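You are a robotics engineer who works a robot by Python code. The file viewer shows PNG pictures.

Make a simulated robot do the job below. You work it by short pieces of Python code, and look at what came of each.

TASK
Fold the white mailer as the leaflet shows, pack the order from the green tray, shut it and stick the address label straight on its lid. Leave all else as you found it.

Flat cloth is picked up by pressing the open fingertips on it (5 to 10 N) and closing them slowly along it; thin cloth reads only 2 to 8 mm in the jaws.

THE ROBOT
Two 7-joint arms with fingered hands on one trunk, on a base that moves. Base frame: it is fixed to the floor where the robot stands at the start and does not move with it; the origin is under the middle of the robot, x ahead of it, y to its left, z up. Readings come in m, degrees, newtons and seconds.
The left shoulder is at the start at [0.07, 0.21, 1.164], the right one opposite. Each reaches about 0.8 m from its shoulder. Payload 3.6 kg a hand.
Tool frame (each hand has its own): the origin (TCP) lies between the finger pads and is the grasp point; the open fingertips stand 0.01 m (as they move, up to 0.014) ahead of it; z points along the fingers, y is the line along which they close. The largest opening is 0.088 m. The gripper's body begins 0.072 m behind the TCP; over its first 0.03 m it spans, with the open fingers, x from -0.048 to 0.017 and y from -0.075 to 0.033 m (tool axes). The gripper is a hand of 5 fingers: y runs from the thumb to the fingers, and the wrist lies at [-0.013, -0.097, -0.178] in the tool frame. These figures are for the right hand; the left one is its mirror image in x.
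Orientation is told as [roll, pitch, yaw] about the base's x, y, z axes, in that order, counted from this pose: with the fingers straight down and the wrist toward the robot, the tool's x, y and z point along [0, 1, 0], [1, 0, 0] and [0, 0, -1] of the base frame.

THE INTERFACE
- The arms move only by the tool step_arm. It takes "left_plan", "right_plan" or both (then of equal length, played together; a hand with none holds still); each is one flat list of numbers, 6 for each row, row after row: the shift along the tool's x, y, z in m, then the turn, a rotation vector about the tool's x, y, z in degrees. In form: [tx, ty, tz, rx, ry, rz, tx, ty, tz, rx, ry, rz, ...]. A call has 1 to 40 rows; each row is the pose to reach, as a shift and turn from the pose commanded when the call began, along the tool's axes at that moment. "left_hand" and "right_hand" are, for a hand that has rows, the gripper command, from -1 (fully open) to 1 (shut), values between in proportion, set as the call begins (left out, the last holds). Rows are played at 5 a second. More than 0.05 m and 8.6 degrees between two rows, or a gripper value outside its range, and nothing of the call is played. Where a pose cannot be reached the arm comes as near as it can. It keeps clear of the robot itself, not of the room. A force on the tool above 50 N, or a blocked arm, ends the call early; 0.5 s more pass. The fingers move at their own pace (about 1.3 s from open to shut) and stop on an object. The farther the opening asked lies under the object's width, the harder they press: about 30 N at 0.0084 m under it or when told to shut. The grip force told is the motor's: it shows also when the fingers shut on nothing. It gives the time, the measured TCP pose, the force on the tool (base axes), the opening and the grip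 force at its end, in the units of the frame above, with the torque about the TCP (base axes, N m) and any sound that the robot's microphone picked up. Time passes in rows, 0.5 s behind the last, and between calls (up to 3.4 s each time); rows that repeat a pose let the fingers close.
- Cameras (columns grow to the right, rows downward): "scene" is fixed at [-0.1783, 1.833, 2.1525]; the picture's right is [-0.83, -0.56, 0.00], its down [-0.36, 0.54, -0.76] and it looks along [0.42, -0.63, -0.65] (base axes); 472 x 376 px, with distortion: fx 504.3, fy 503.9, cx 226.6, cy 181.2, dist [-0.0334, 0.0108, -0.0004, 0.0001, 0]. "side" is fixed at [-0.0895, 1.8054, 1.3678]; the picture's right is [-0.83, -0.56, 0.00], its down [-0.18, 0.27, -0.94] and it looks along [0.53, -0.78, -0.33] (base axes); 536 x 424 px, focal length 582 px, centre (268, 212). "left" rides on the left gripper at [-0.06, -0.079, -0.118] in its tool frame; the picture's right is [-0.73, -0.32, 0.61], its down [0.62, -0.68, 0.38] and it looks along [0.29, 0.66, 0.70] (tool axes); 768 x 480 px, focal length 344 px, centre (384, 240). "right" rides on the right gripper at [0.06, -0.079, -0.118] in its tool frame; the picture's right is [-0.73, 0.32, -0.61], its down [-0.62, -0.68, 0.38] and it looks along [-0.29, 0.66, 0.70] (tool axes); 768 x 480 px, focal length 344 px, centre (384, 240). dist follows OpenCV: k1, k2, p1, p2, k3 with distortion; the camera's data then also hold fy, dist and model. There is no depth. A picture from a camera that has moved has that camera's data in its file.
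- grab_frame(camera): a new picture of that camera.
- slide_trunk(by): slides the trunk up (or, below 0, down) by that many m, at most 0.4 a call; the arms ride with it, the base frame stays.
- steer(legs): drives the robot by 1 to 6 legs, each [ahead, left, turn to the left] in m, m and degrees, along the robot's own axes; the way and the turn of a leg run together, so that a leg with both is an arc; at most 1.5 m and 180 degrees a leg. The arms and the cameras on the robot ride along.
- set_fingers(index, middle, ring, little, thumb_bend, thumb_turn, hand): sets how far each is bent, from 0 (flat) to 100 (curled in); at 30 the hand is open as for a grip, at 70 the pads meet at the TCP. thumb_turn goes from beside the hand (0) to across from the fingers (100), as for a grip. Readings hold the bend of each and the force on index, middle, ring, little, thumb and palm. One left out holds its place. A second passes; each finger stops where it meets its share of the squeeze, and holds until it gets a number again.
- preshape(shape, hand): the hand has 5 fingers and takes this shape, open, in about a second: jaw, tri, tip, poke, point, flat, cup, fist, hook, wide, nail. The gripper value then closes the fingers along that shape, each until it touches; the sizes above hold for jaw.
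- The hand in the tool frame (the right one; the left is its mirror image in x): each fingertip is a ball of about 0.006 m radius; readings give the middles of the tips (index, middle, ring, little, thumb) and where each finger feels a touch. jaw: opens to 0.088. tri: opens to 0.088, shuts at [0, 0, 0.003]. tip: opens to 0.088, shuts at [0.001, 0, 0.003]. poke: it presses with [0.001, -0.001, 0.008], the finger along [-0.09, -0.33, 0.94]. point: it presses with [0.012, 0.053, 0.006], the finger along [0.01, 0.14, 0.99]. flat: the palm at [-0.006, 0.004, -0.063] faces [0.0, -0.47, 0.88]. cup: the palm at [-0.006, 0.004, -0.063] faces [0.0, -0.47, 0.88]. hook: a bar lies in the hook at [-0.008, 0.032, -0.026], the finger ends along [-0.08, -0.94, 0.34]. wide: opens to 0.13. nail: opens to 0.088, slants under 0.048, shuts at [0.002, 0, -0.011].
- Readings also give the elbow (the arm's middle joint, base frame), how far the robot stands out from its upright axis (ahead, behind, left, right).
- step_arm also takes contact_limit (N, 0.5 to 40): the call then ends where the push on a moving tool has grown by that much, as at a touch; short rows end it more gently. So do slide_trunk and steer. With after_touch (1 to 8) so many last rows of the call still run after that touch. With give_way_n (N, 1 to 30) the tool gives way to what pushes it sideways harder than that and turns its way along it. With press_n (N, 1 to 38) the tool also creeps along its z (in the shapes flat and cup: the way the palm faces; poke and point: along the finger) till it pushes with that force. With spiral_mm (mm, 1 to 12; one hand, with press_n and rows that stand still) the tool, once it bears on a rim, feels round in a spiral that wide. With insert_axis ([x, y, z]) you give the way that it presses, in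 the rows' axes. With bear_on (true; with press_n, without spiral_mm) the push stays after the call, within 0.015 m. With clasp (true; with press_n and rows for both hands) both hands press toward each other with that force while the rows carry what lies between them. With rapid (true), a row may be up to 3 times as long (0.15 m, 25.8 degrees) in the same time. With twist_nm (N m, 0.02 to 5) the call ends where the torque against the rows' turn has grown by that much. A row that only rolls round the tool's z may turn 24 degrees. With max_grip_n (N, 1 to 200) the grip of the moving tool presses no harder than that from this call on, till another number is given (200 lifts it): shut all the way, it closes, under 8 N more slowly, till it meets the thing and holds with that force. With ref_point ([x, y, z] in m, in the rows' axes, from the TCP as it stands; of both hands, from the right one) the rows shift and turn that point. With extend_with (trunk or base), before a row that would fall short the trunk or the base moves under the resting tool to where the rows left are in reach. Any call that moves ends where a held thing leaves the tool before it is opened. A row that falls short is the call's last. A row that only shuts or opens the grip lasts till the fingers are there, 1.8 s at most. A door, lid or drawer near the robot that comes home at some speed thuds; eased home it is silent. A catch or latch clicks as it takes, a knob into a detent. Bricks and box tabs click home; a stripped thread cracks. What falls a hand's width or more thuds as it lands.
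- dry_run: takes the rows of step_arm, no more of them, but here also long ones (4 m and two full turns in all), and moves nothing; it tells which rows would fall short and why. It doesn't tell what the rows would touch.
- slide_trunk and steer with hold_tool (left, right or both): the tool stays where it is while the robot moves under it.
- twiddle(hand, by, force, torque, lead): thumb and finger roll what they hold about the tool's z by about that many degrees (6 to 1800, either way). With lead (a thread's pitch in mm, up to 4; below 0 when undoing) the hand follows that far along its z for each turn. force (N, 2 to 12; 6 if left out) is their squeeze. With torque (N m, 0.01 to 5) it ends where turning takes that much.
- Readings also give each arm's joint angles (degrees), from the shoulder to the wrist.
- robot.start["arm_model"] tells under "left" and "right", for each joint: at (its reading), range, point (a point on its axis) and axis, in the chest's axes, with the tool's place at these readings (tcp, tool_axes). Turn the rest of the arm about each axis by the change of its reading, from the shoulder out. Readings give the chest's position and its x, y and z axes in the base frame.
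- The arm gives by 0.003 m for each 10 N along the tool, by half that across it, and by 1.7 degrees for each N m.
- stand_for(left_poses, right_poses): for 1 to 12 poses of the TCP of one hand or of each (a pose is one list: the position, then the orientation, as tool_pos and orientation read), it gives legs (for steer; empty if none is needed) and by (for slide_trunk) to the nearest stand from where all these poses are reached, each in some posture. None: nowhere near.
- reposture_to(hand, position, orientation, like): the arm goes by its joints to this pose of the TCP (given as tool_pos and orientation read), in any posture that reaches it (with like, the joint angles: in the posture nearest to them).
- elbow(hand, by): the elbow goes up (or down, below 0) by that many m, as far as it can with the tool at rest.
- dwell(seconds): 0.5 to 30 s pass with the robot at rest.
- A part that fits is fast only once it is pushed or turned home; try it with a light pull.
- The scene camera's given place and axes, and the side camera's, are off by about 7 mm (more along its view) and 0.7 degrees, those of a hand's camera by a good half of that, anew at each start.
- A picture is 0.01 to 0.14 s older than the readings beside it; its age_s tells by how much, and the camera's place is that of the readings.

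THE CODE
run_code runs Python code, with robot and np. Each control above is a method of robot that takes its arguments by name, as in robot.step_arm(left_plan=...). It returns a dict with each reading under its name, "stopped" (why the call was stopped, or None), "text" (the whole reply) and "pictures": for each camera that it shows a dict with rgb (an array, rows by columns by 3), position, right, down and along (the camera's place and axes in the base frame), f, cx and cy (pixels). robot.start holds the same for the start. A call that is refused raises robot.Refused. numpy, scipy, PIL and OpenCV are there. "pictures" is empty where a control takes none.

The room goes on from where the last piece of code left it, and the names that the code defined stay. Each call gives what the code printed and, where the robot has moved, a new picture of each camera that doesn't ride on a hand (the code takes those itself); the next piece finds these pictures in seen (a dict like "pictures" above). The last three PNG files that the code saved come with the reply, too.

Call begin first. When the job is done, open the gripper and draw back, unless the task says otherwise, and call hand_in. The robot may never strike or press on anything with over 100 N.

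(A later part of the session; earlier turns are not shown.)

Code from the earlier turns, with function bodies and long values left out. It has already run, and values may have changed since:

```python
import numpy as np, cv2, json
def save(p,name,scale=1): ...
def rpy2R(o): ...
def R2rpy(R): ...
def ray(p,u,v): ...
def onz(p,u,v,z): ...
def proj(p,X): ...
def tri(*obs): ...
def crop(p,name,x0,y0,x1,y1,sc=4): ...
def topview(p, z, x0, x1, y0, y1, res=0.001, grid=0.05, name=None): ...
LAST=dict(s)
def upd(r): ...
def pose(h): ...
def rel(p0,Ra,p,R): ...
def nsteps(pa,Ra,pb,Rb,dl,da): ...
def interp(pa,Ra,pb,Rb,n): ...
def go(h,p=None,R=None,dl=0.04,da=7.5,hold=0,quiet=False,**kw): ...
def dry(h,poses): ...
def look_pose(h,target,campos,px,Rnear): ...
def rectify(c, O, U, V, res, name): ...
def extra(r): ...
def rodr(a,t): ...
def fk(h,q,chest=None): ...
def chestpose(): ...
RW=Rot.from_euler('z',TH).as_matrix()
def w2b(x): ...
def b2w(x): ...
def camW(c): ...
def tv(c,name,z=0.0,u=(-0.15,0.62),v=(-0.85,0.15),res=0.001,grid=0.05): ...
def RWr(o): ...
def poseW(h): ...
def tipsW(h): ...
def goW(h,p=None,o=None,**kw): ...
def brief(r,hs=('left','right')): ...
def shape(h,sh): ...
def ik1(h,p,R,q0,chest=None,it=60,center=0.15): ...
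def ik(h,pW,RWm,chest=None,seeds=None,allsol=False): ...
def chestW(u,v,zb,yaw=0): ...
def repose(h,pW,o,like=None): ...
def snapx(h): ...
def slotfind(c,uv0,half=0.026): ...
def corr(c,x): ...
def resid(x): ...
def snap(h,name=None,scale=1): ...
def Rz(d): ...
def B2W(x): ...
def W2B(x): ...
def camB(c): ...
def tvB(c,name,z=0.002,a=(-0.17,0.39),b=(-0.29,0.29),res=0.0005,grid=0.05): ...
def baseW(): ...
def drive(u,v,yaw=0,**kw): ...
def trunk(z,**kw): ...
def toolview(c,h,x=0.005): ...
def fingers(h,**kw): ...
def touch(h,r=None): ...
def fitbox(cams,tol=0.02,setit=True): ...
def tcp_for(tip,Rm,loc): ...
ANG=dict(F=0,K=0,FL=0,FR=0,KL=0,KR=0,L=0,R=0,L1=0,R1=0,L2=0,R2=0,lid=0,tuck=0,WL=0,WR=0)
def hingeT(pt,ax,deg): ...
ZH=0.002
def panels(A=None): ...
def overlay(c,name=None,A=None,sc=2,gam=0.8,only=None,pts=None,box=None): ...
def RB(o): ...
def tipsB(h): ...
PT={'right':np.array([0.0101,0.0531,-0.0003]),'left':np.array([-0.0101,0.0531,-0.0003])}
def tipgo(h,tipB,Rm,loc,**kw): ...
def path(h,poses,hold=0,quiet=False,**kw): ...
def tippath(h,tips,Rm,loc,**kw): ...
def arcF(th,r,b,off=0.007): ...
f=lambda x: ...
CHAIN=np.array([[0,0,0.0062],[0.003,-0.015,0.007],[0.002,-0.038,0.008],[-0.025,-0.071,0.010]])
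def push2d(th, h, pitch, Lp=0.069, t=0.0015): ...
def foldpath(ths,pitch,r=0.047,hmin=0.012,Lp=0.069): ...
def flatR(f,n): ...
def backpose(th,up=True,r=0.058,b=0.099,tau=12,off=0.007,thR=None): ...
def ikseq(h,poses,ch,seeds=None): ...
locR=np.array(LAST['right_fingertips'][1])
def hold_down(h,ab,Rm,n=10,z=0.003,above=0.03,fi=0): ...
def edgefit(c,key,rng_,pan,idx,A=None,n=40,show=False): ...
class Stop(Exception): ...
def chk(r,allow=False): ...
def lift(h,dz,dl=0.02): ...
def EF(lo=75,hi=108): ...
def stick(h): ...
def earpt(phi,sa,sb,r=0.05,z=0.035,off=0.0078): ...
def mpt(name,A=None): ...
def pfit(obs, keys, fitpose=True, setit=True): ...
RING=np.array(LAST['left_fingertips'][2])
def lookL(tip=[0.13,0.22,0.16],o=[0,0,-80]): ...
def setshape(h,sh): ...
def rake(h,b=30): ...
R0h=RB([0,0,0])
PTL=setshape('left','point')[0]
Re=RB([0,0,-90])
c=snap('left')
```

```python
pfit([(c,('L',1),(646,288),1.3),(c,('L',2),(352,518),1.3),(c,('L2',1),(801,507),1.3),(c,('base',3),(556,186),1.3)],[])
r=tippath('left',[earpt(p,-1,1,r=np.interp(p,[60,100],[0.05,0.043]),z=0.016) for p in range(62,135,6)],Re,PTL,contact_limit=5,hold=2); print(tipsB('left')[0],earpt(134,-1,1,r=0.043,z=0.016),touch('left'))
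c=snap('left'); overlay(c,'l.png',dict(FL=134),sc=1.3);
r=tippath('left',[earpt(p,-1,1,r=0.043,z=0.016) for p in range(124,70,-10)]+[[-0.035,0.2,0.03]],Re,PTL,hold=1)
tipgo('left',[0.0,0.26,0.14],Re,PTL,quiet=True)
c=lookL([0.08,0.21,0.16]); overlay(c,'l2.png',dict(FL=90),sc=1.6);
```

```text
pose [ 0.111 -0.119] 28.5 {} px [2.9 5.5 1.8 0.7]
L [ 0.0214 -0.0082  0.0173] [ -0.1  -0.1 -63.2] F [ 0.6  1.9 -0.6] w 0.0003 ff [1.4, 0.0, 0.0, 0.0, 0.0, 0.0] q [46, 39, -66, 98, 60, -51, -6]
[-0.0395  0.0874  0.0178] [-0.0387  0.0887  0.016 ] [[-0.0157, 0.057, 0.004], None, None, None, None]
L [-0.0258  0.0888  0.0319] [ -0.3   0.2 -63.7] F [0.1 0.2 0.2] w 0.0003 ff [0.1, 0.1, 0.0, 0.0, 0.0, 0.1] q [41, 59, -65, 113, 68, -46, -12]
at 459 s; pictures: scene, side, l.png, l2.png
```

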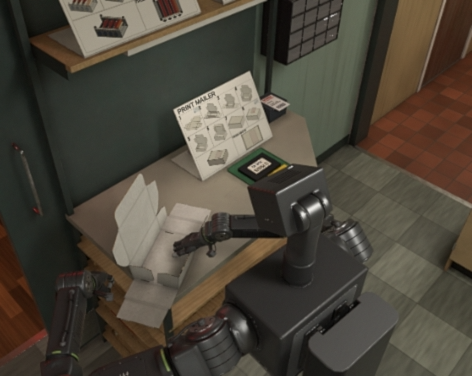

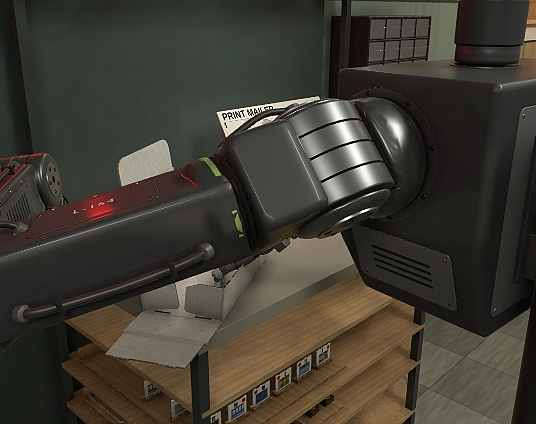

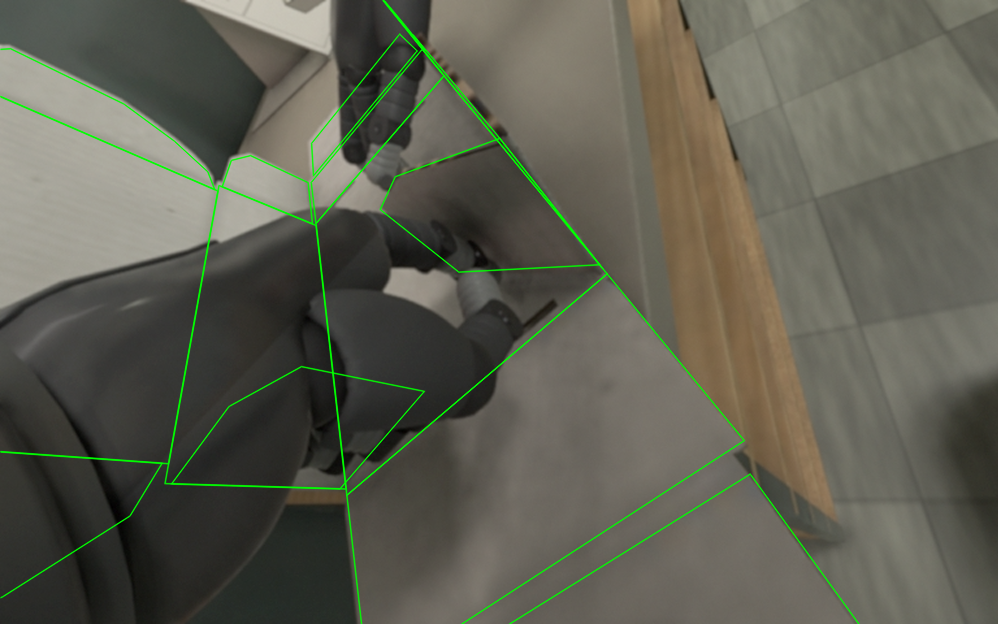

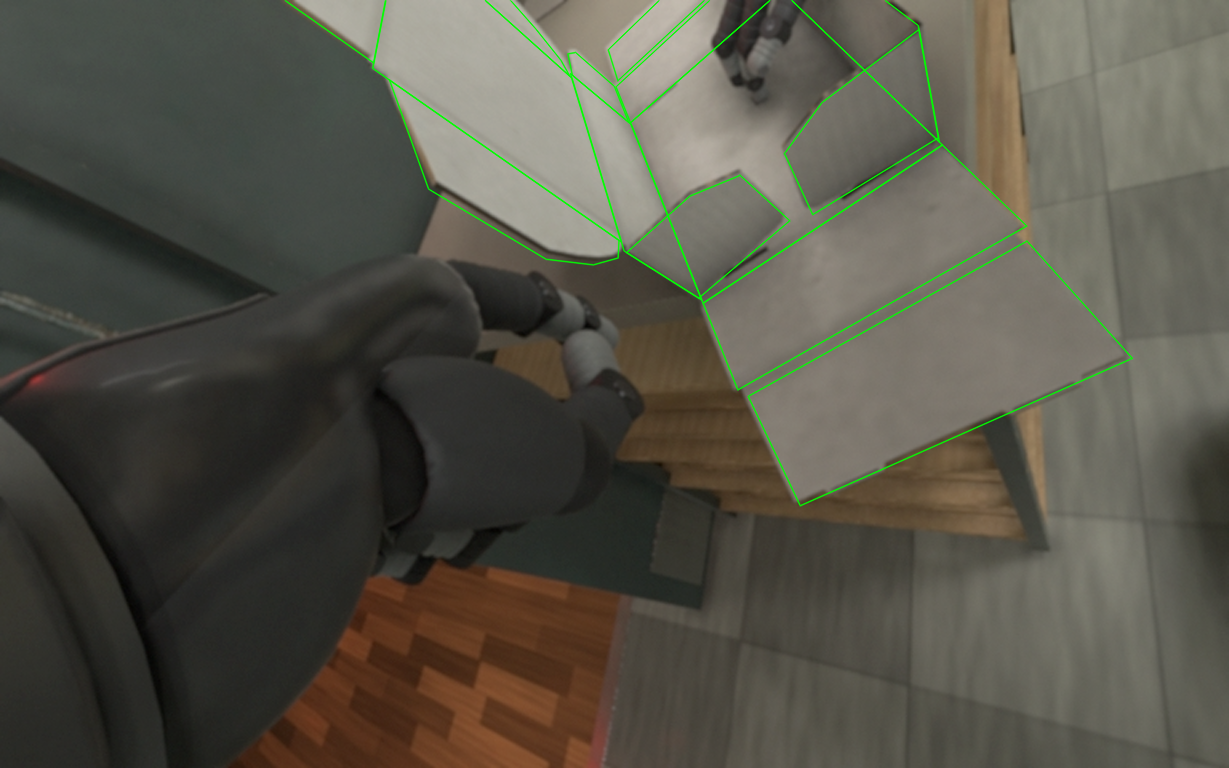

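```python
ANG['FL']=90
lift('right',0.11)
Rl=RB([0,0,-90]); pl=[(tcp_for(B2W([0,0.01,0.009]),Rl,PTL),Rl)]
Re=RB([0,0,85]); pr=[(tcp_for(B2W(t),Re,PT['right']),Re) for t in ([-0.1,-0.166,0.016],[-0.04,-0.09,0.016],[0.04,-0.09,0.016],[0.1,-0.17,0.016])]
for st in [(-0.42,-0.30,1.24,15),(-0.42,-0.38,1.22,25),(-0.38,-0.32,1.22,10),(-0.42,-0.25,1.18,10),(-0.42,-0.4,1.18,20)]:
    ch=chestW(*st); print(st,'L',ikseq('left',pl,ch,[[50,30,-70,80,60,-40,0]]),'R',ikseq('right',pr,ch,[[60,40,-80,80,110,-50,-50]]))
```

```text
(-0.42, -0.3, 1.24, 15) L (31.1, [[61, 33, -80, 71, 98, -50, -51], [61, 33, -80, 71, 98, -50, -51]]) R (-3.0, [[68, 43, -90, 70, 119, -62, -86], [70, 27, -92, 56, 120, -61, -83]])
(-0.42, -0.38, 1.22, 25) L (20.7, [[68, 19, -81, 48, 109, -60, -71], [68, 19, -81, 48, 109, -60, -71]]) R (-1.4, [[66, 50, -87, 80, 115, -57, -74], [70, 33, -89, 64, 116, -57, -72]])
(-0.38, -0.32, 1.22, 10) L (32.9, [[58, 50, -77, 90, 95, -48, -44], [58, 50, -77, 90, 95, -48, -44]]) R (-1.2, [[71, 39, -93, 79, 116, -59, -77], [73, 22, -94, 65, 117, -58, -75]])
(-0.42, -0.25, 1.18, 10) L (31.2, [[67, 40, -81, 87, 92, -50, -32], [67, 40, -81, 87, 92, -50, -32]]) R (-1.9, [[78, 44, -96, 72, 125, -68, -88], [79, 29, -98, 62, 126, -65, -83]])
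(-0.42, -0.4, 1.18, 20) L (20.1, [[71, 32, -82, 60, 111, -61, -65], [71, 32, -82, 60, 111, -61, -65]]) R (-3.2, [[75, 41, -91, 77, 117, -60, -70], [76, 23, -92, 57, 119, -61, -71]])
at 462 s; pictures: scene, side
```

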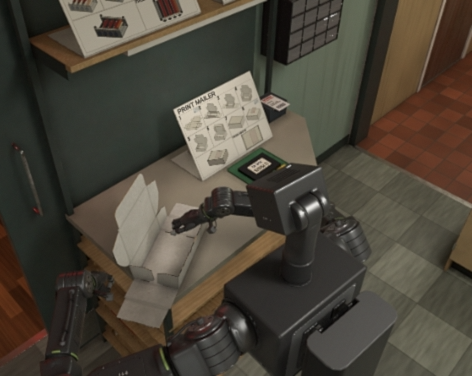

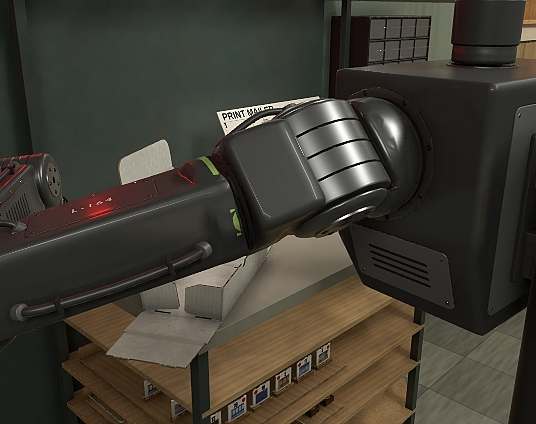

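```python
pr=[(tcp_for(B2W(t),RB([0,0,y]),PT['right']),RB([0,0,y])) for t,y in (([-0.1,-0.166,0.016],80),([-0.04,-0.09,0.016],85),([0.04,-0.09,0.016],85),([0.1,-0.17,0.016],75),([0.1,-0.22,0.1],70))]
for st in [(-0.37,-0.34,1.2,12),(-0.37,-0.30,1.2,10),(-0.37,-0.36,1.24,12)]:
    ch=chestW(*st); print(st,'L',ikseq('left',pl,ch,[[50,30,-70,80,60,-40,0]]),'R',ikseq('right',pr,ch,[[60,40,-80,80,110,-50,-50]]))
print(poseW('left')[0],poseW('right')[0],baseW())
```

```text
(-0.37, -0.34, 1.2, 12) L (30.5, [[61, 51, -78, 91, 98, -50, -46], [61, 51, -78, 91, 98, -50, -46]]) R (-4.2, [[71, 44, -91, 89, 110, -55, -64], [74, 2, -89, 25, 121, -71, -88]])
(-0.37, -0.3, 1.2, 10) L (32.8, [[60, 51, -78, 96, 92, -48, -37], [60, 51, -78, 96, 92, -48, -37]]) R (-3.9, [[71, 47, -91, 89, 113, -57, -69], [75, 7, -92, 33, 123, -70, -88]])
(-0.37, -0.36, 1.24, 12) L (31.9, [[56, 50, -76, 84, 100, -49, -54], [56, 50, -76, 84, 100, -49, -54]]) R (-1.7, [[66, 39, -90, 83, 108, -53, -66], [69, 19, -91, 63, 112, -57, -71]])
[0.0401 0.1705 0.1427] [ 0.0527 -0.1702  0.114 ] (np.float64(-0.4771502297076948), np.float64(-0.037424835201964005), -5.4)
at 462 s; pictures: none, as the robot has not moved
```

```python
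rake('left'); locL=np.array(LAST['left_fingertips'][1])
def chainpts(pitch):
    c,s_=np.cos(np.radians(-pitch)),np.sin(np.radians(-pitch)); pts=[]
    for i in range(len(CHAIN)-1):
        for f in np.linspace(0,1,12):
            q=CHAIN[i]*(1-f)+CHAIN[i+1]*f; pts.append([q[0]*c+q[1]*s_,q[0]*s_-q[1]*c,q[2]])
    return np.array(pts)
def touch2d(H,th,r,Lp,pitch,t=0.0015):
    # 2D (x = inward, z up). Panel from hinge H along d=(-cos th, sin th). Tip at station r, offset outward until the finger just touches.
    d=np.array([-np.cos(np.radians(th)),np.sin(np.radians(th))]); n=np.array([-d[1],d[0]]); pts=chainpts(pitch)
    for off in np.arange(0.06,0,-0.0003):
        tip=np.array(H)+r*d+off*n; P=pts[:,:2]+tip-H; tt=np.clip(P@d,0,Lp)
        if (np.linalg.norm(P-tt[:,None]*d,axis=1)-pts[:,2]-t).min()<0: return tip
def sidepose(xz,pitch,sb,a0,loc):
    Rm=RB([0,pitch,-90*sb]); return tcp_for(B2W([a0,sb*(0.116-xz[0]),ZH+xz[1]]),Rm,loc),Rm
def raise_path(sb,a0,loc,ths):
    out=[]
    for th in ths:
        pitch=np.interp(th,[0,60,90],[-52,-20,-15]); out.append(sidepose(touch2d([0,0],th,0.122,0.147,pitch),pitch,sb,a0,loc))
    return out
pp=raise_path(1,0.0,locL,np.arange(-6,91,6))
print([np.round(W2B(p+R@locL),3).tolist() for p,R in pp[::4]])
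for st in [(-0.477,-0.037,1.24,-5),(-0.42,0.0,1.24,-5),(-0.42,0.0,1.18,-5)]:
    ch=chestW(*st); print(st,ikseq('left',pp[::3],ch,[[20,50,-55,90,30,30,20],[20,50,-55,90,130,-30,-80]]),ikseq('right',[(tcp_for(B2W([0.008,-0.04,0.009]),RB([0,0,0]),locR),RB([0,0,0]))],ch,[[50,30,-70,80,60,-40,0]]))
print(LAST['left_joint angles'])
```

```text
left flat [1.0, 0.0, 0.0, 1.0, 70.0, 0.0] [[-0.0108, 0.0799, -0.0211], [0.0081, 0.0885, -0.0165], [0.0268, 0.0816, -0.0207], [0.0476, 0.0628, -0.0309], [-0.0342, 0.0484, -0.0399]]
left [31.0, 30.0, 30.0, 32.0, 33.0, 13.0] [[-0.0044, 0.0489, 0.0017], [0.0088, 0.0503, 0.0029], [0.0231, 0.0513, -0.0002], [0.04, 0.0468, -0.0159], [-0.0342, 0.0484, -0.0399]]
[[-0.0, 0.233, -0.048], [-0.0, 0.24, 0.014], [-0.0, 0.22, 0.068], [-0.0, 0.178, 0.108], [-0.0, 0.123, 0.124]]
(-0.477, -0.037, 1.24, -5) (18.5, [[0, 26, -12, 63, 135, -62, -123], [37, 54, -50, 114, 72, -43, -13]]) (33.6, [[56, 32, -76, 84, 48, -47, 23], [56, 32, -76, 84, 48, -47, 23]])
(-0.42, 0.0, 1.24, -5) (15.7, [[-11, 24, -11, 77, 133, -56, -124], [28, 51, -46, 126, 55, -48, 1]]) (32.8, [[50, 44, -74, 100, 44, -48, 28], [50, 44, -74, 100, 44, -48, 28]])
(-0.42, 0.0, 1.18, -5) (10.0, [[10, 56, -63, 93, 21, 39, 17], [82, 61, -98, 131, 56, -31, 27]]) (27.7, [[59, 47, -76, 106, 50, -53, 30], [59, 47, -76, 106, 50, -53, 30]])
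[50.5, 68.1, -55.0, 109.5, 83.2, -55.7, -11.4]
at 467 s; pictures: scene, side
```

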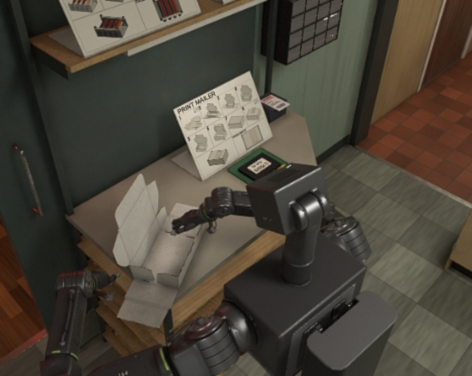

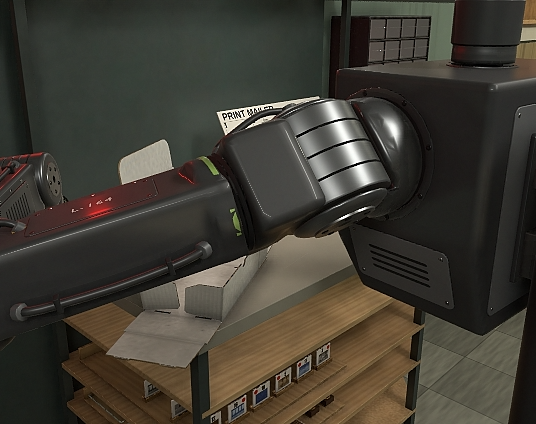

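```python
R0h=RB([0,0,0])
chk(tipgo('right',[0.008,-0.04,0.10],R0h,locR,quiet=True))
hold_down('right',[0.008,-0.04],R0h,n=20,fi=1,above=0.03); print(touch('right'))
ap=[sidepose([-0.19,0.08],-25,1,0.0,locL),sidepose([-0.19,-0.04],-52,1,0.0,locL)]
print(dry('left',[(w2b(p),RW@R) for p,R in ap+pp])['text'])
chk(path('left',ap))
chk(goW('left',*pp[0],dl=0.015))
r=path('left',pp[1:12],contact_limit=8,hold=2); print(tipsB('left')[1],touch('left'))
c=snap('right'); overlay(c,'r.png',dict(L=60),sc=1.3); c=snap('left'); overlay(c,'l.png',dict(L=60),sc=1.3);
```

```text
R [ 0.0885 -0.1677  0.0042] [-0.2 -2.2 28.2] F [-5.8 -1.8 18.8] w 0.0331 ff [10.6, 3.6, 4.5, 0.0, 0.0, 0.0] q [44, 28, -60, 84, 41, -51, 15]
holder tip [ 0.0087 -0.0412  0.0102]
[[0.0093, 0.0571, 0.0024], [-0.0082, 0.0534, 0.0031], [-0.0256, 0.0582, 0.0034], None, None]
every row is in reach
left fingertips at the last pose, as now bent (base frame): [[0.532, 1.137, 0.973], [0.546, 1.14, 0.972], [0.559, 1.144, 0.975], [0.573, 1.157, 0.99], [0.501, 1.139, 1.013]]
L [-0.0575  0.1759 -0.0784] [ -0.1 -52.  -61.3] F [-0.4 -1.  -0.2] w 0.0357 ff [0.0, 0.0, 0.0, 0.1, 0.0, 0.0] q [-5, 37, -17, 64, 150, -65, -128]
L [-0.0209  0.1112 -0.0833] [ -0.1 -51.9 -61.5] F [ 0.1 -0.6 -0.1] w 0.0357 ff [0.0, 0.0, 0.1, 0.0, 0.1, 0.1] q [1, 27, -14, 63, 138, -61, -124]
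L [-0.0156  0.0871  0.084 ] [  0.1 -20.1 -61.7] F [-0.7  1.3  0.1] w 0.0357 ff [0.0, 0.9, 0.1, 0.0, 0.0, 0.1] q [26, 65, -48, 116, 84, -29, -28]
[-0.0042  0.188   0.102 ] [None, [0.0082, 0.0653, -0.0118], None, None, None]
at 486 s; pictures: scene, side, r.png, l.png
```

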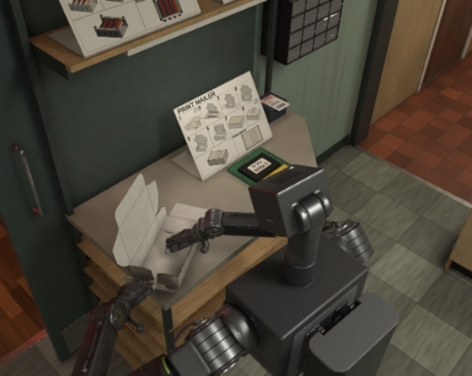

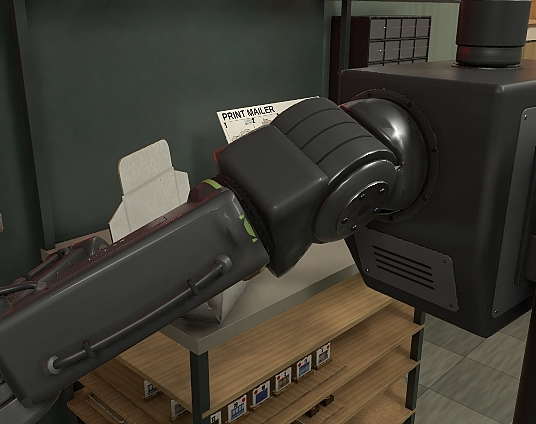

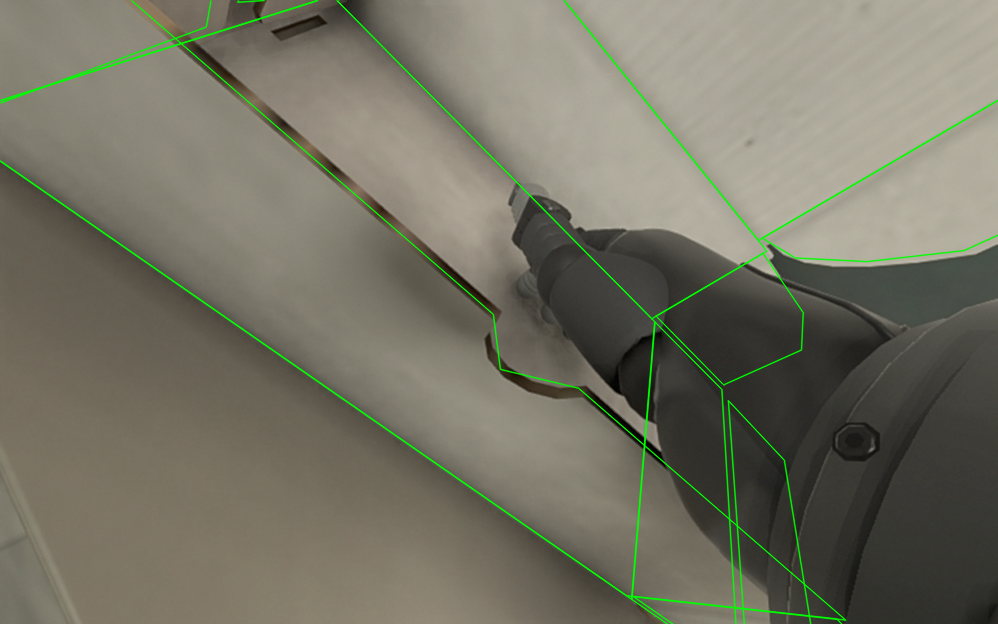

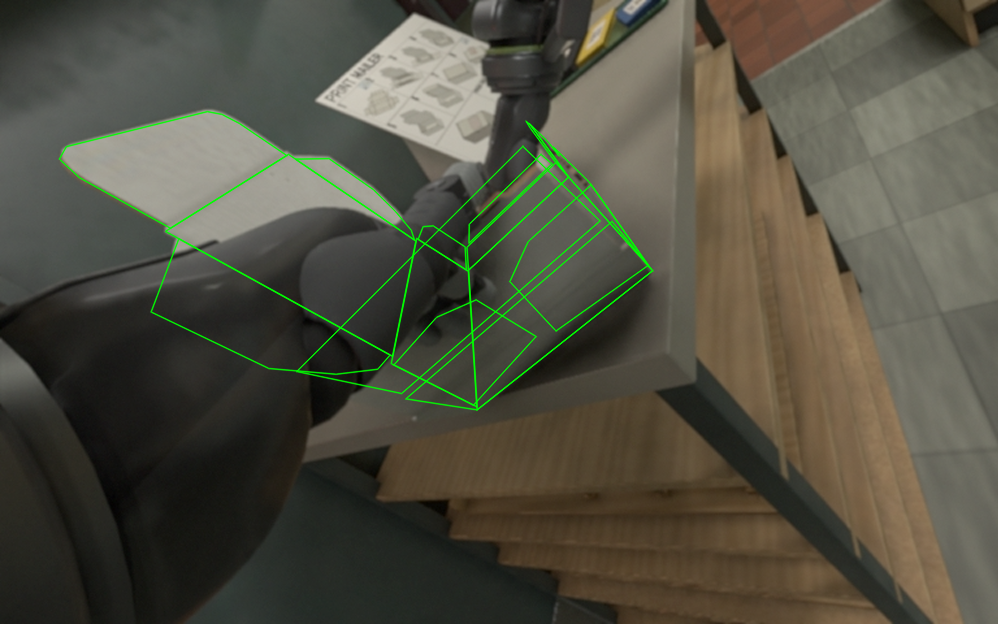

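```python
def roll_path(sb,a0,loc,phis,pitch=-15):
    out=[]
    for ph in phis:
        H=[0.007*np.sin(np.radians(ph/2)),0.07+0.007*np.cos(np.radians(ph/2))]
        out.append(sidepose(touch2d(H,90+ph,np.interp(ph,[0,60,100],[0.045,0.045,0.054]),0.067,pitch),pitch,sb,a0,loc))
    return out
r=path('left',pp[12:]+roll_path(1,0.0,locL,[8,16,24,32,40]),contact_limit=8,hold=2); print(tipsB('left')[1],touch('left'))
c=snap('left'); overlay(c,'l.png',dict(L=90,L1=20,L2=20),sc=1.3);
r=path('left',roll_path(1,0.0,locL,np.arange(48,97,8)),contact_limit=8,hold=2); print(tipsB('left')[1],touch('left'))
c=snap('left'); overlay(c,'l2.png',dict(L=90,L1=48,L2=48),sc=1.3);
```

```text
L [ 0.0394 -0.0009  0.1079] [ -0.2 -15.1 -61.4] F [-0.9  1.5  1.5] w 0.036 ff [0.0, 2.2, 0.0, 0.1, 0.0, 0.0] q [41, 45, -52, 108, 67, -47, -10]
[0.0054 0.0923 0.1148] [None, [0.0092, 0.0477, 0.011], None, None, None]
L [ 0.0525 -0.0313  0.0681] [  0.3 -15.  -61.6] F [0.4 0.7 2.7] w 0.0356 ff [0.0, 2.0, 0.0, 0.0, 0.0, 0.0] q [41, 38, -56, 99, 63, -43, -12]
[0.0021 0.0589 0.076 ] [None, [0.0101, 0.0487, 0.0099], None, None, None]
at 495 s; pictures: scene, side, l.png, l2.png
```

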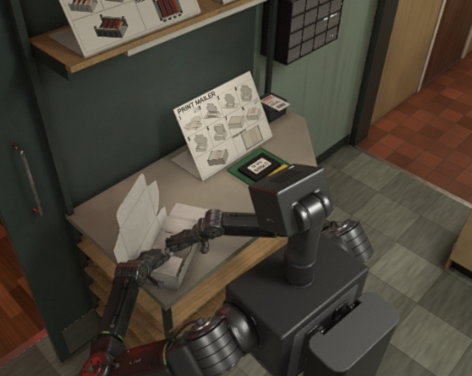

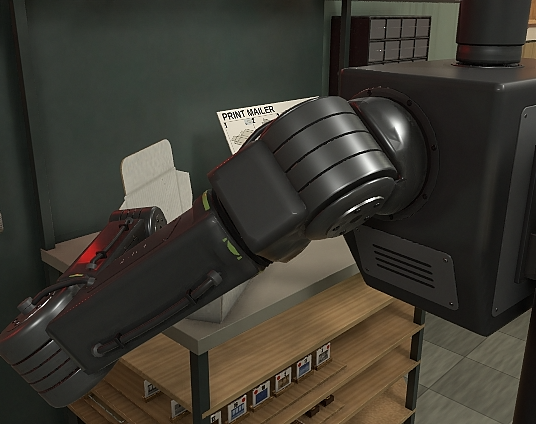

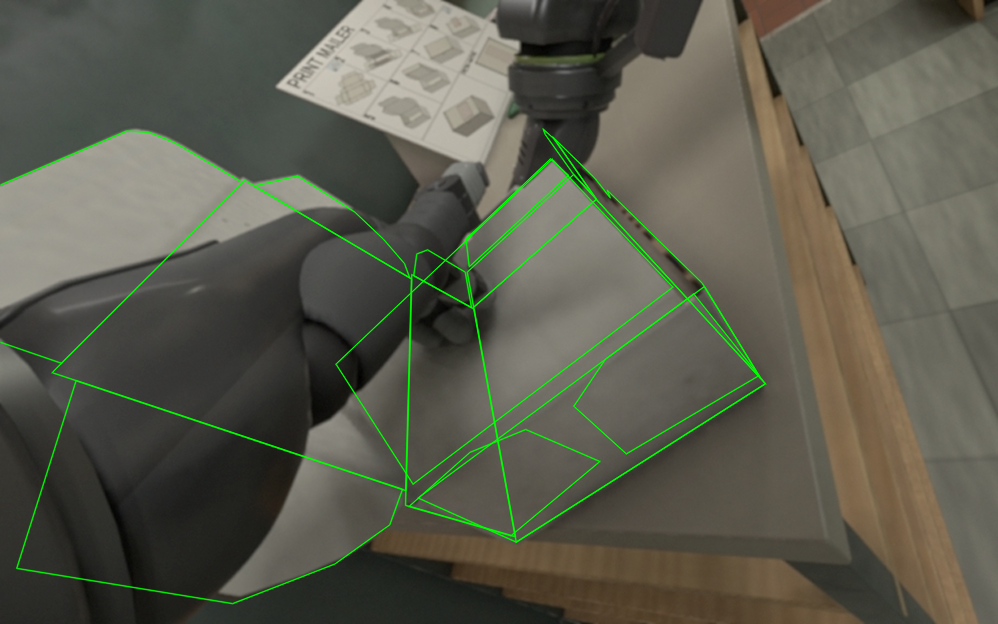

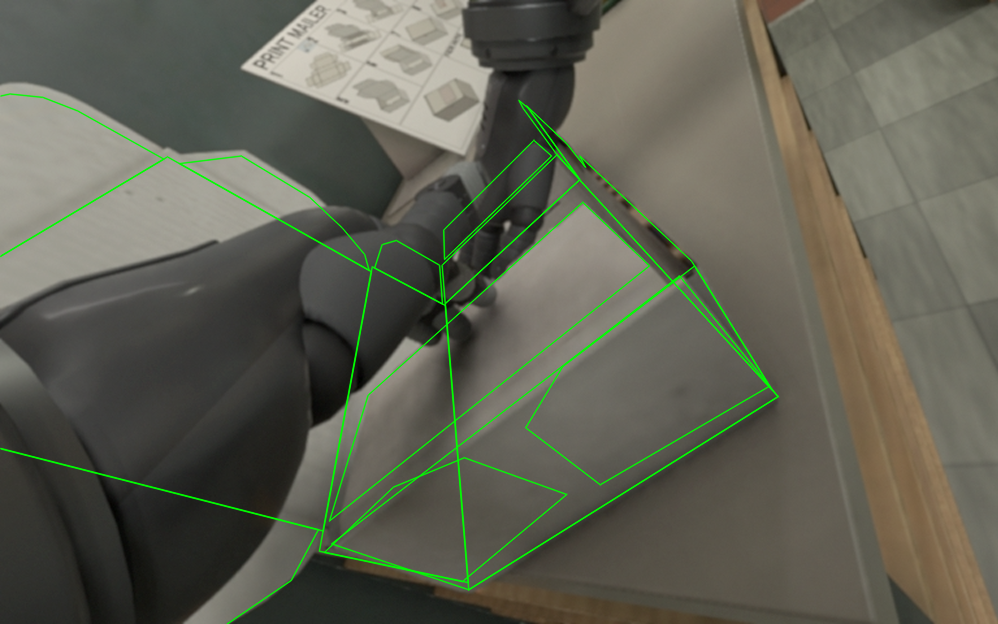

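```python
ANG.update(L=90,L1=48,L2=48)
fingers('left',thumb_turn=5,thumb_bend=20); upd(robot.dwell(seconds=0.6)); print(tipsB('left'))
fingers('left',thumb_turn=97,thumb_bend=28); upd(robot.dwell(seconds=0.8)); print(tipsB('left'))
r=shape('left','jaw'); brief(r,('left',)); print(tipsB('left'))
c=snap('left'); overlay(c,'l.png',sc=1.3,only=['L','L2','base']);
```

```text
left [31.0, 32.0, 30.0, 30.0, 8.0, 9.0] [[-0.0044, 0.0489, 0.0017], [0.0117, 0.0466, 0.0044], [0.0231, 0.0499, 0.0001], [0.0401, 0.0468, -0.0157], [-0.0902, -0.0265, -0.0605]] [0.0, 1.7, 0.0, 0.1, 0.0, 0.0] []
[[-0.014   0.057   0.079 ]
 [ 0.0021  0.0585  0.0759]
 [ 0.0135  0.0565  0.0809]
 [ 0.0304  0.0636  0.0955]
 [-0.0998  0.1539  0.1219]]
left [31.0, 32.0, 30.0, 32.0, 30.0, 70.0] [[-0.0044, 0.0489, 0.0017], [0.0117, 0.0466, 0.0044], [0.0231, 0.0499, 0.0001], [0.0401, 0.0468, -0.0157], [-0.0372, -0.0531, -0.0062]] [0.0, 1.5, 0.0, 0.0, 0.0, 0.1] []
[[-0.0139  0.057   0.0789]
 [ 0.0022  0.0585  0.0758]
 [ 0.0136  0.0564  0.0808]
 [ 0.0305  0.0635  0.0954]
 [-0.0132  0.1542  0.0538]]
left jaw [31.0, 30.0, 30.0, 31.0, 21.0, 98.0] [[-0.0044, 0.0489, 0.0017], [0.0098, 0.0505, 0.0028], [0.0231, 0.0499, 0.0001], [0.0365, 0.047, -0.0164], [-0.0014, -0.05, 0.0009]]
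L [ 0.0531 -0.0309  0.0675] [  0.3 -14.9 -61.6] F [0.2 0.7 1.1] w 0.0848 ff [0.0, 1.0, 0.0, 0.0, 0.0, 0.1] q [41, 38, -56, 99, 63, -43, -12]
[[-0.0133  0.0574  0.0784]
 [ 0.0009  0.0556  0.0778]
 [ 0.0141  0.0569  0.0804]
 [ 0.0275  0.0639  0.0956]
 [-0.0102  0.1532  0.0538]]
at 500 s; pictures: scene, side, l.png
```

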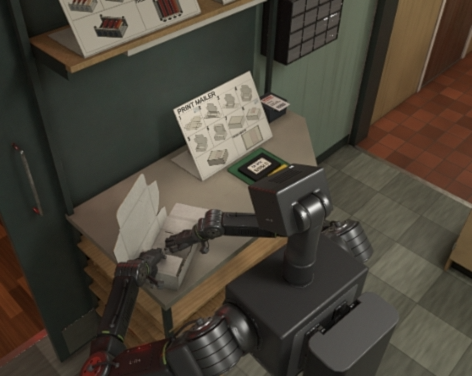

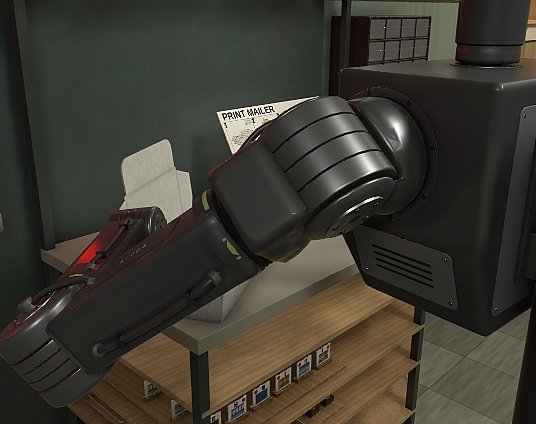

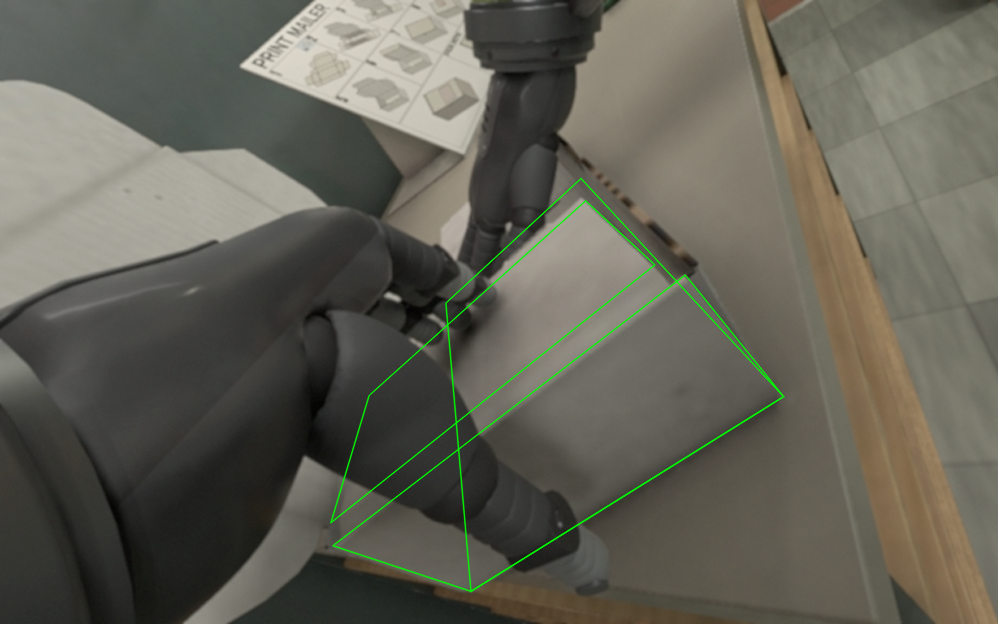

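```python
def Fpt(ph,r=0.05):
    t=np.radians(ph); H=np.array([0.007*np.sin(t/2),0.07+0.007*np.cos(t/2)])
    return H+r*np.array([np.sin(t),np.cos(t)])+0.0075*np.array([-np.cos(t),np.sin(t)])
def pinchpose(h,F,H,sb,a0=0.0):
    F=np.array(F);H=np.array(H); d=F-H; w=np.linalg.norm(d)-0.012; pitch=-np.degrees(np.arctan2(d[1],d[0])); m=(F+H)/2
    Rm=RB([0,pitch,-90*sb]); loc=[0.009*(1 if h=='left' else -1),0,0.003]
    return tcp_for(B2W([a0,sb*(0.116-m[0]),ZH+m[1]]),Rm,loc),Rm,float(np.clip(1-2*w/0.088,-1,1))
def xz(h,sb):
    T=tipsB(h); return np.round(np.c_[0.116-sb*T[:,1],T[:,2]-ZH][[0,1,2,4]],4).tolist()
for Hx,Hz in [(-0.028,0.051),(-0.018,0.05),(-0.009,0.05)]:
    p,Rm,g=pinchpose('left',[0.057,0.075],[Hx,Hz],1)
    r=goW('left',p,Rm,left_hand=g,max_grip_n=14,hold=2); print(xz('left',1))
for ph,Hz in [(108,0.046),(120,0.04),(135,0.034)]:
    p,Rm,g=pinchpose('left',Fpt(ph),[-0.008,Hz],1)
    r=goW('left',p,Rm,dl=0.004,da=2,contact_limit=10,quiet=True); r=goW('left',p,Rm,left_hand=g,hold=2); print(ph,xz('left',1),Fpt(ph))
c=snap('left'); overlay(c,'l.png',dict(L1=67,L2=68),sc=1.3,only=['L','L2','base']); c=snap('right'); overlay(c,'r.png',dict(L1=67,L2=68),sc=1.3,only=['L','L2','base']);
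```

```text
L [ 0.0533 -0.0327  0.0689] [  0.1 -15.7 -61.4] F [0.7 0.2 1.7] w 0.0753 ff [0.2, 1.2, 0.1, 0.1, 0.0, 0.0] q [41, 38, -56, 99, 63, -42, -12]
[[0.0561, 0.0761], [0.0559, 0.0756], [0.0558, 0.0796], [-0.0296, 0.0522]]
L [ 0.0572 -0.0383  0.0666] [ -0.2 -18.6 -61.5] F [-0.2  0.8  0.5] w 0.0672 ff [0.1, 0.9, 0.0, 0.0, 0.0, 0.1] q [40, 38, -55, 98, 65, -39, -15]
[[0.0598, 0.0754], [0.058, 0.0749], [0.0578, 0.0775], [-0.0217, 0.0495]]
L [ 0.0573 -0.041   0.0667] [ -0.3 -20.2 -61.4] F [-0.6  0.4  1.2] w 0.0462 ff [0.0, 1.1, 0.0, 0.0, 0.7, 0.0] q [39, 37, -55, 98, 65, -37, -16]
[[0.0501, 0.0726], [0.0516, 0.0721], [0.047, 0.0734], [-0.0047, 0.052]]
L [ 0.0589 -0.0398  0.0617] [  0.1 -17.1 -61.5] F [ 0.7 -0.1  1.5] w 0.0549 ff [0.4, 0.5, 0.0, 0.1, 0.0, 0.0] q [40, 36, -56, 97, 64, -40, -14]
108 [[0.0536, 0.0666], [0.0549, 0.0663], [0.0527, 0.0701], [-0.0108, 0.0463]] [0.0555 0.0658]
L [ 0.0585 -0.0397  0.0522] [  0.2 -13.4 -61.5] F [ 0.4 -1.1  1.9] w 0.0523 ff [0.3, 1.2, 0.0, 0.1, 0.1, 0.0] q [42, 35, -57, 95, 62, -43, -13]
120 [[0.0532, 0.0551], [0.0532, 0.0544], [0.0524, 0.0575], [-0.0104, 0.0399]] [0.0531 0.055 ]
L [ 0.0573 -0.0401  0.0437] [ -0.1  -8.9 -61.9] F [ 0.3 -0.4  0.2] w 0.0404 ff [1.5, 0.8, 0.1, 0.1, 1.6, 0.0] q [43, 34, -59, 94, 61, -48, -11]
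135 [[0.0482, 0.0425], [0.0483, 0.0432], [0.0476, 0.0451], [-0.0032, 0.0366]] [0.0471 0.0426]
at 510 s; pictures: scene, side, l.png, r.png
```

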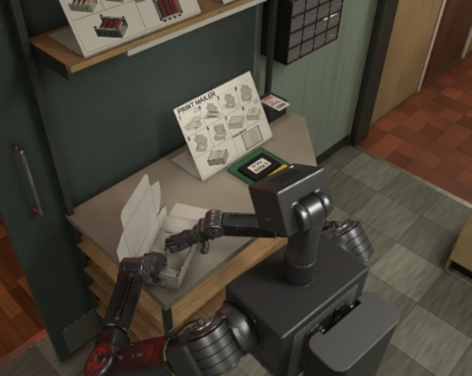

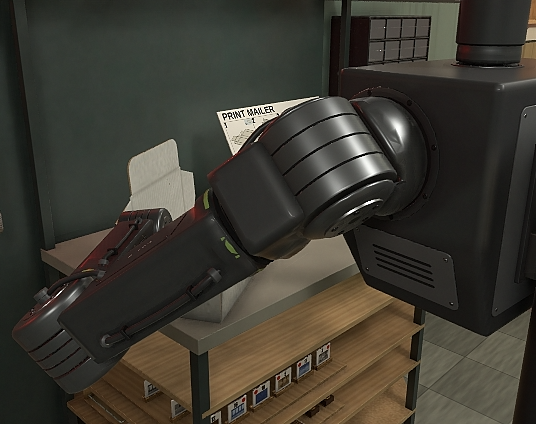

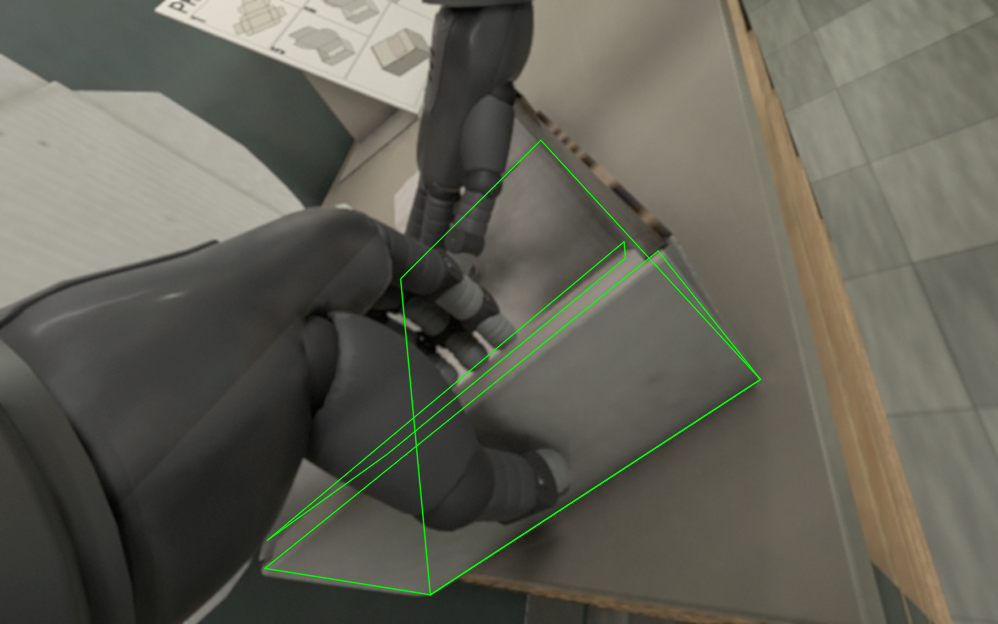

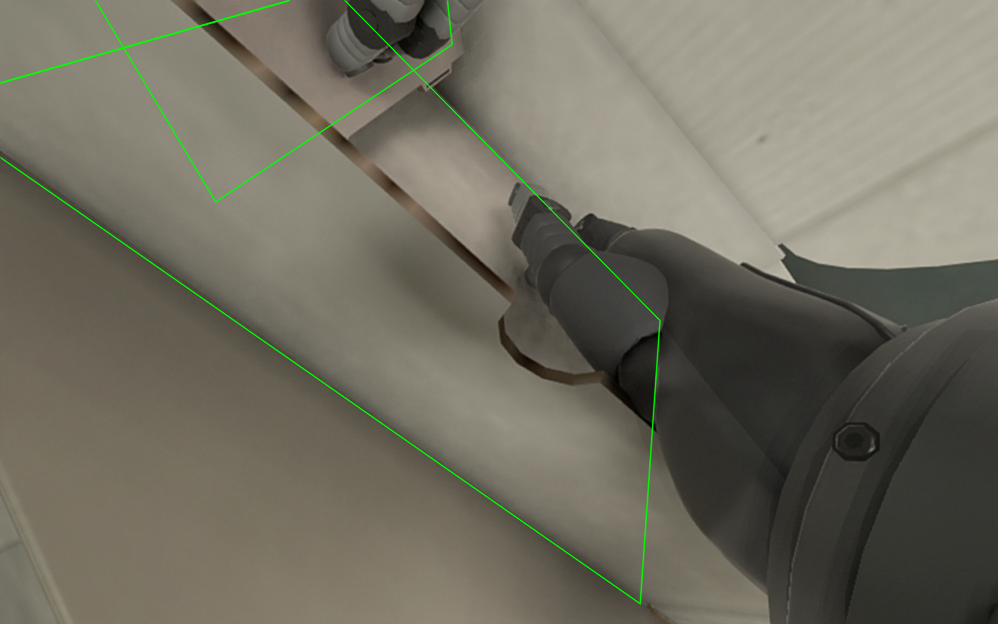

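```python
dx=np.array([0.003,0])
for ph,Hz in [(148,0.029),(160,0.025),(170,0.022)]:
    p,Rm,g=pinchpose('left',Fpt(ph)+dx,np.array([-0.008,Hz])+dx,1)
    r=goW('left',p,Rm,dl=0.004,da=2,contact_limit=10,quiet=True); print(extra(r)); r=goW('left',p,Rm,left_hand=g,hold=2); print(ph,xz('left',1),Fpt(ph))
p,Rm,g=pinchpose('left',Fpt(180)+dx,np.array([-0.0075,0.02])+dx,1)
r=goW('left',p,Rm,left_hand=1,hold=6); print(xz('left',1),r['left_grasp_force'])
c=snap('left'); overlay(c,'l.png',dict(L1=90,L2=90),sc=1.3,only=['L','L2','base']); c=snap('right'); overlay(c,'r.png',dict(L1=90,L2=90),sc=1.3,only=['L','L2','base']);
```

```text
['stopped in row 2 (left hand): the held thing left the tool; the commanded pose is now the measured one']
L [ 0.0564 -0.037   0.038 ] [ -0.3  -5.6 -61.6] F [-1.6  1.3  0.2] w 0.0343 ff [2.0, 0.7, 0.0, 0.0, 5.3, 0.0] q [44, 33, -60, 93, 61, -51, -10]
148 [[0.0421, 0.0356], [0.0428, 0.0353], [0.0428, 0.0384], [-0.0029, 0.0321]] [0.0396 0.0335]
[]
L [ 0.0541 -0.0319  0.0289] [ -0.1  -2.2 -61.1] F [-1.9  2.5  0.9] w 0.0288 ff [1.8, 0.6, 0.0, 0.0, 6.4, 0.1] q [45, 32, -60, 91, 59, -53, -9]
160 [[0.0319, 0.0244], [0.032, 0.0246], [0.0331, 0.0277], [-0.0038, 0.0251]] [0.031  0.0268]
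[]
L [ 0.0519 -0.03    0.0272] [  0.3  -1.4 -61.6] F [ 2.5  0.3 -0.8] w 0.0234 ff [7.0, 3.6, 1.3, 0.4, 10.8, 0.1] q [45, 32, -61, 92, 59, -54, -9]
170 [[0.0281, 0.0227], [0.0285, 0.0224], [0.0291, 0.026], [-0.0038, 0.0232]] [0.023  0.0227]
L [ 0.0525 -0.0286  0.0272] [ -0.1  -0.2 -61.7] F [ 5.3 -5.7  0.5] w 0.0236 ff [9.0, 5.3, 1.8, 0.7, 8.8, 0.0] q [46, 32, -61, 92, 59, -55, -9]
[[0.0278, 0.022], [0.0275, 0.022], [0.0282, 0.0254], [-0.0038, 0.0238]] 14.3
at 519 s; pictures: scene, side, l.png, r.png
```

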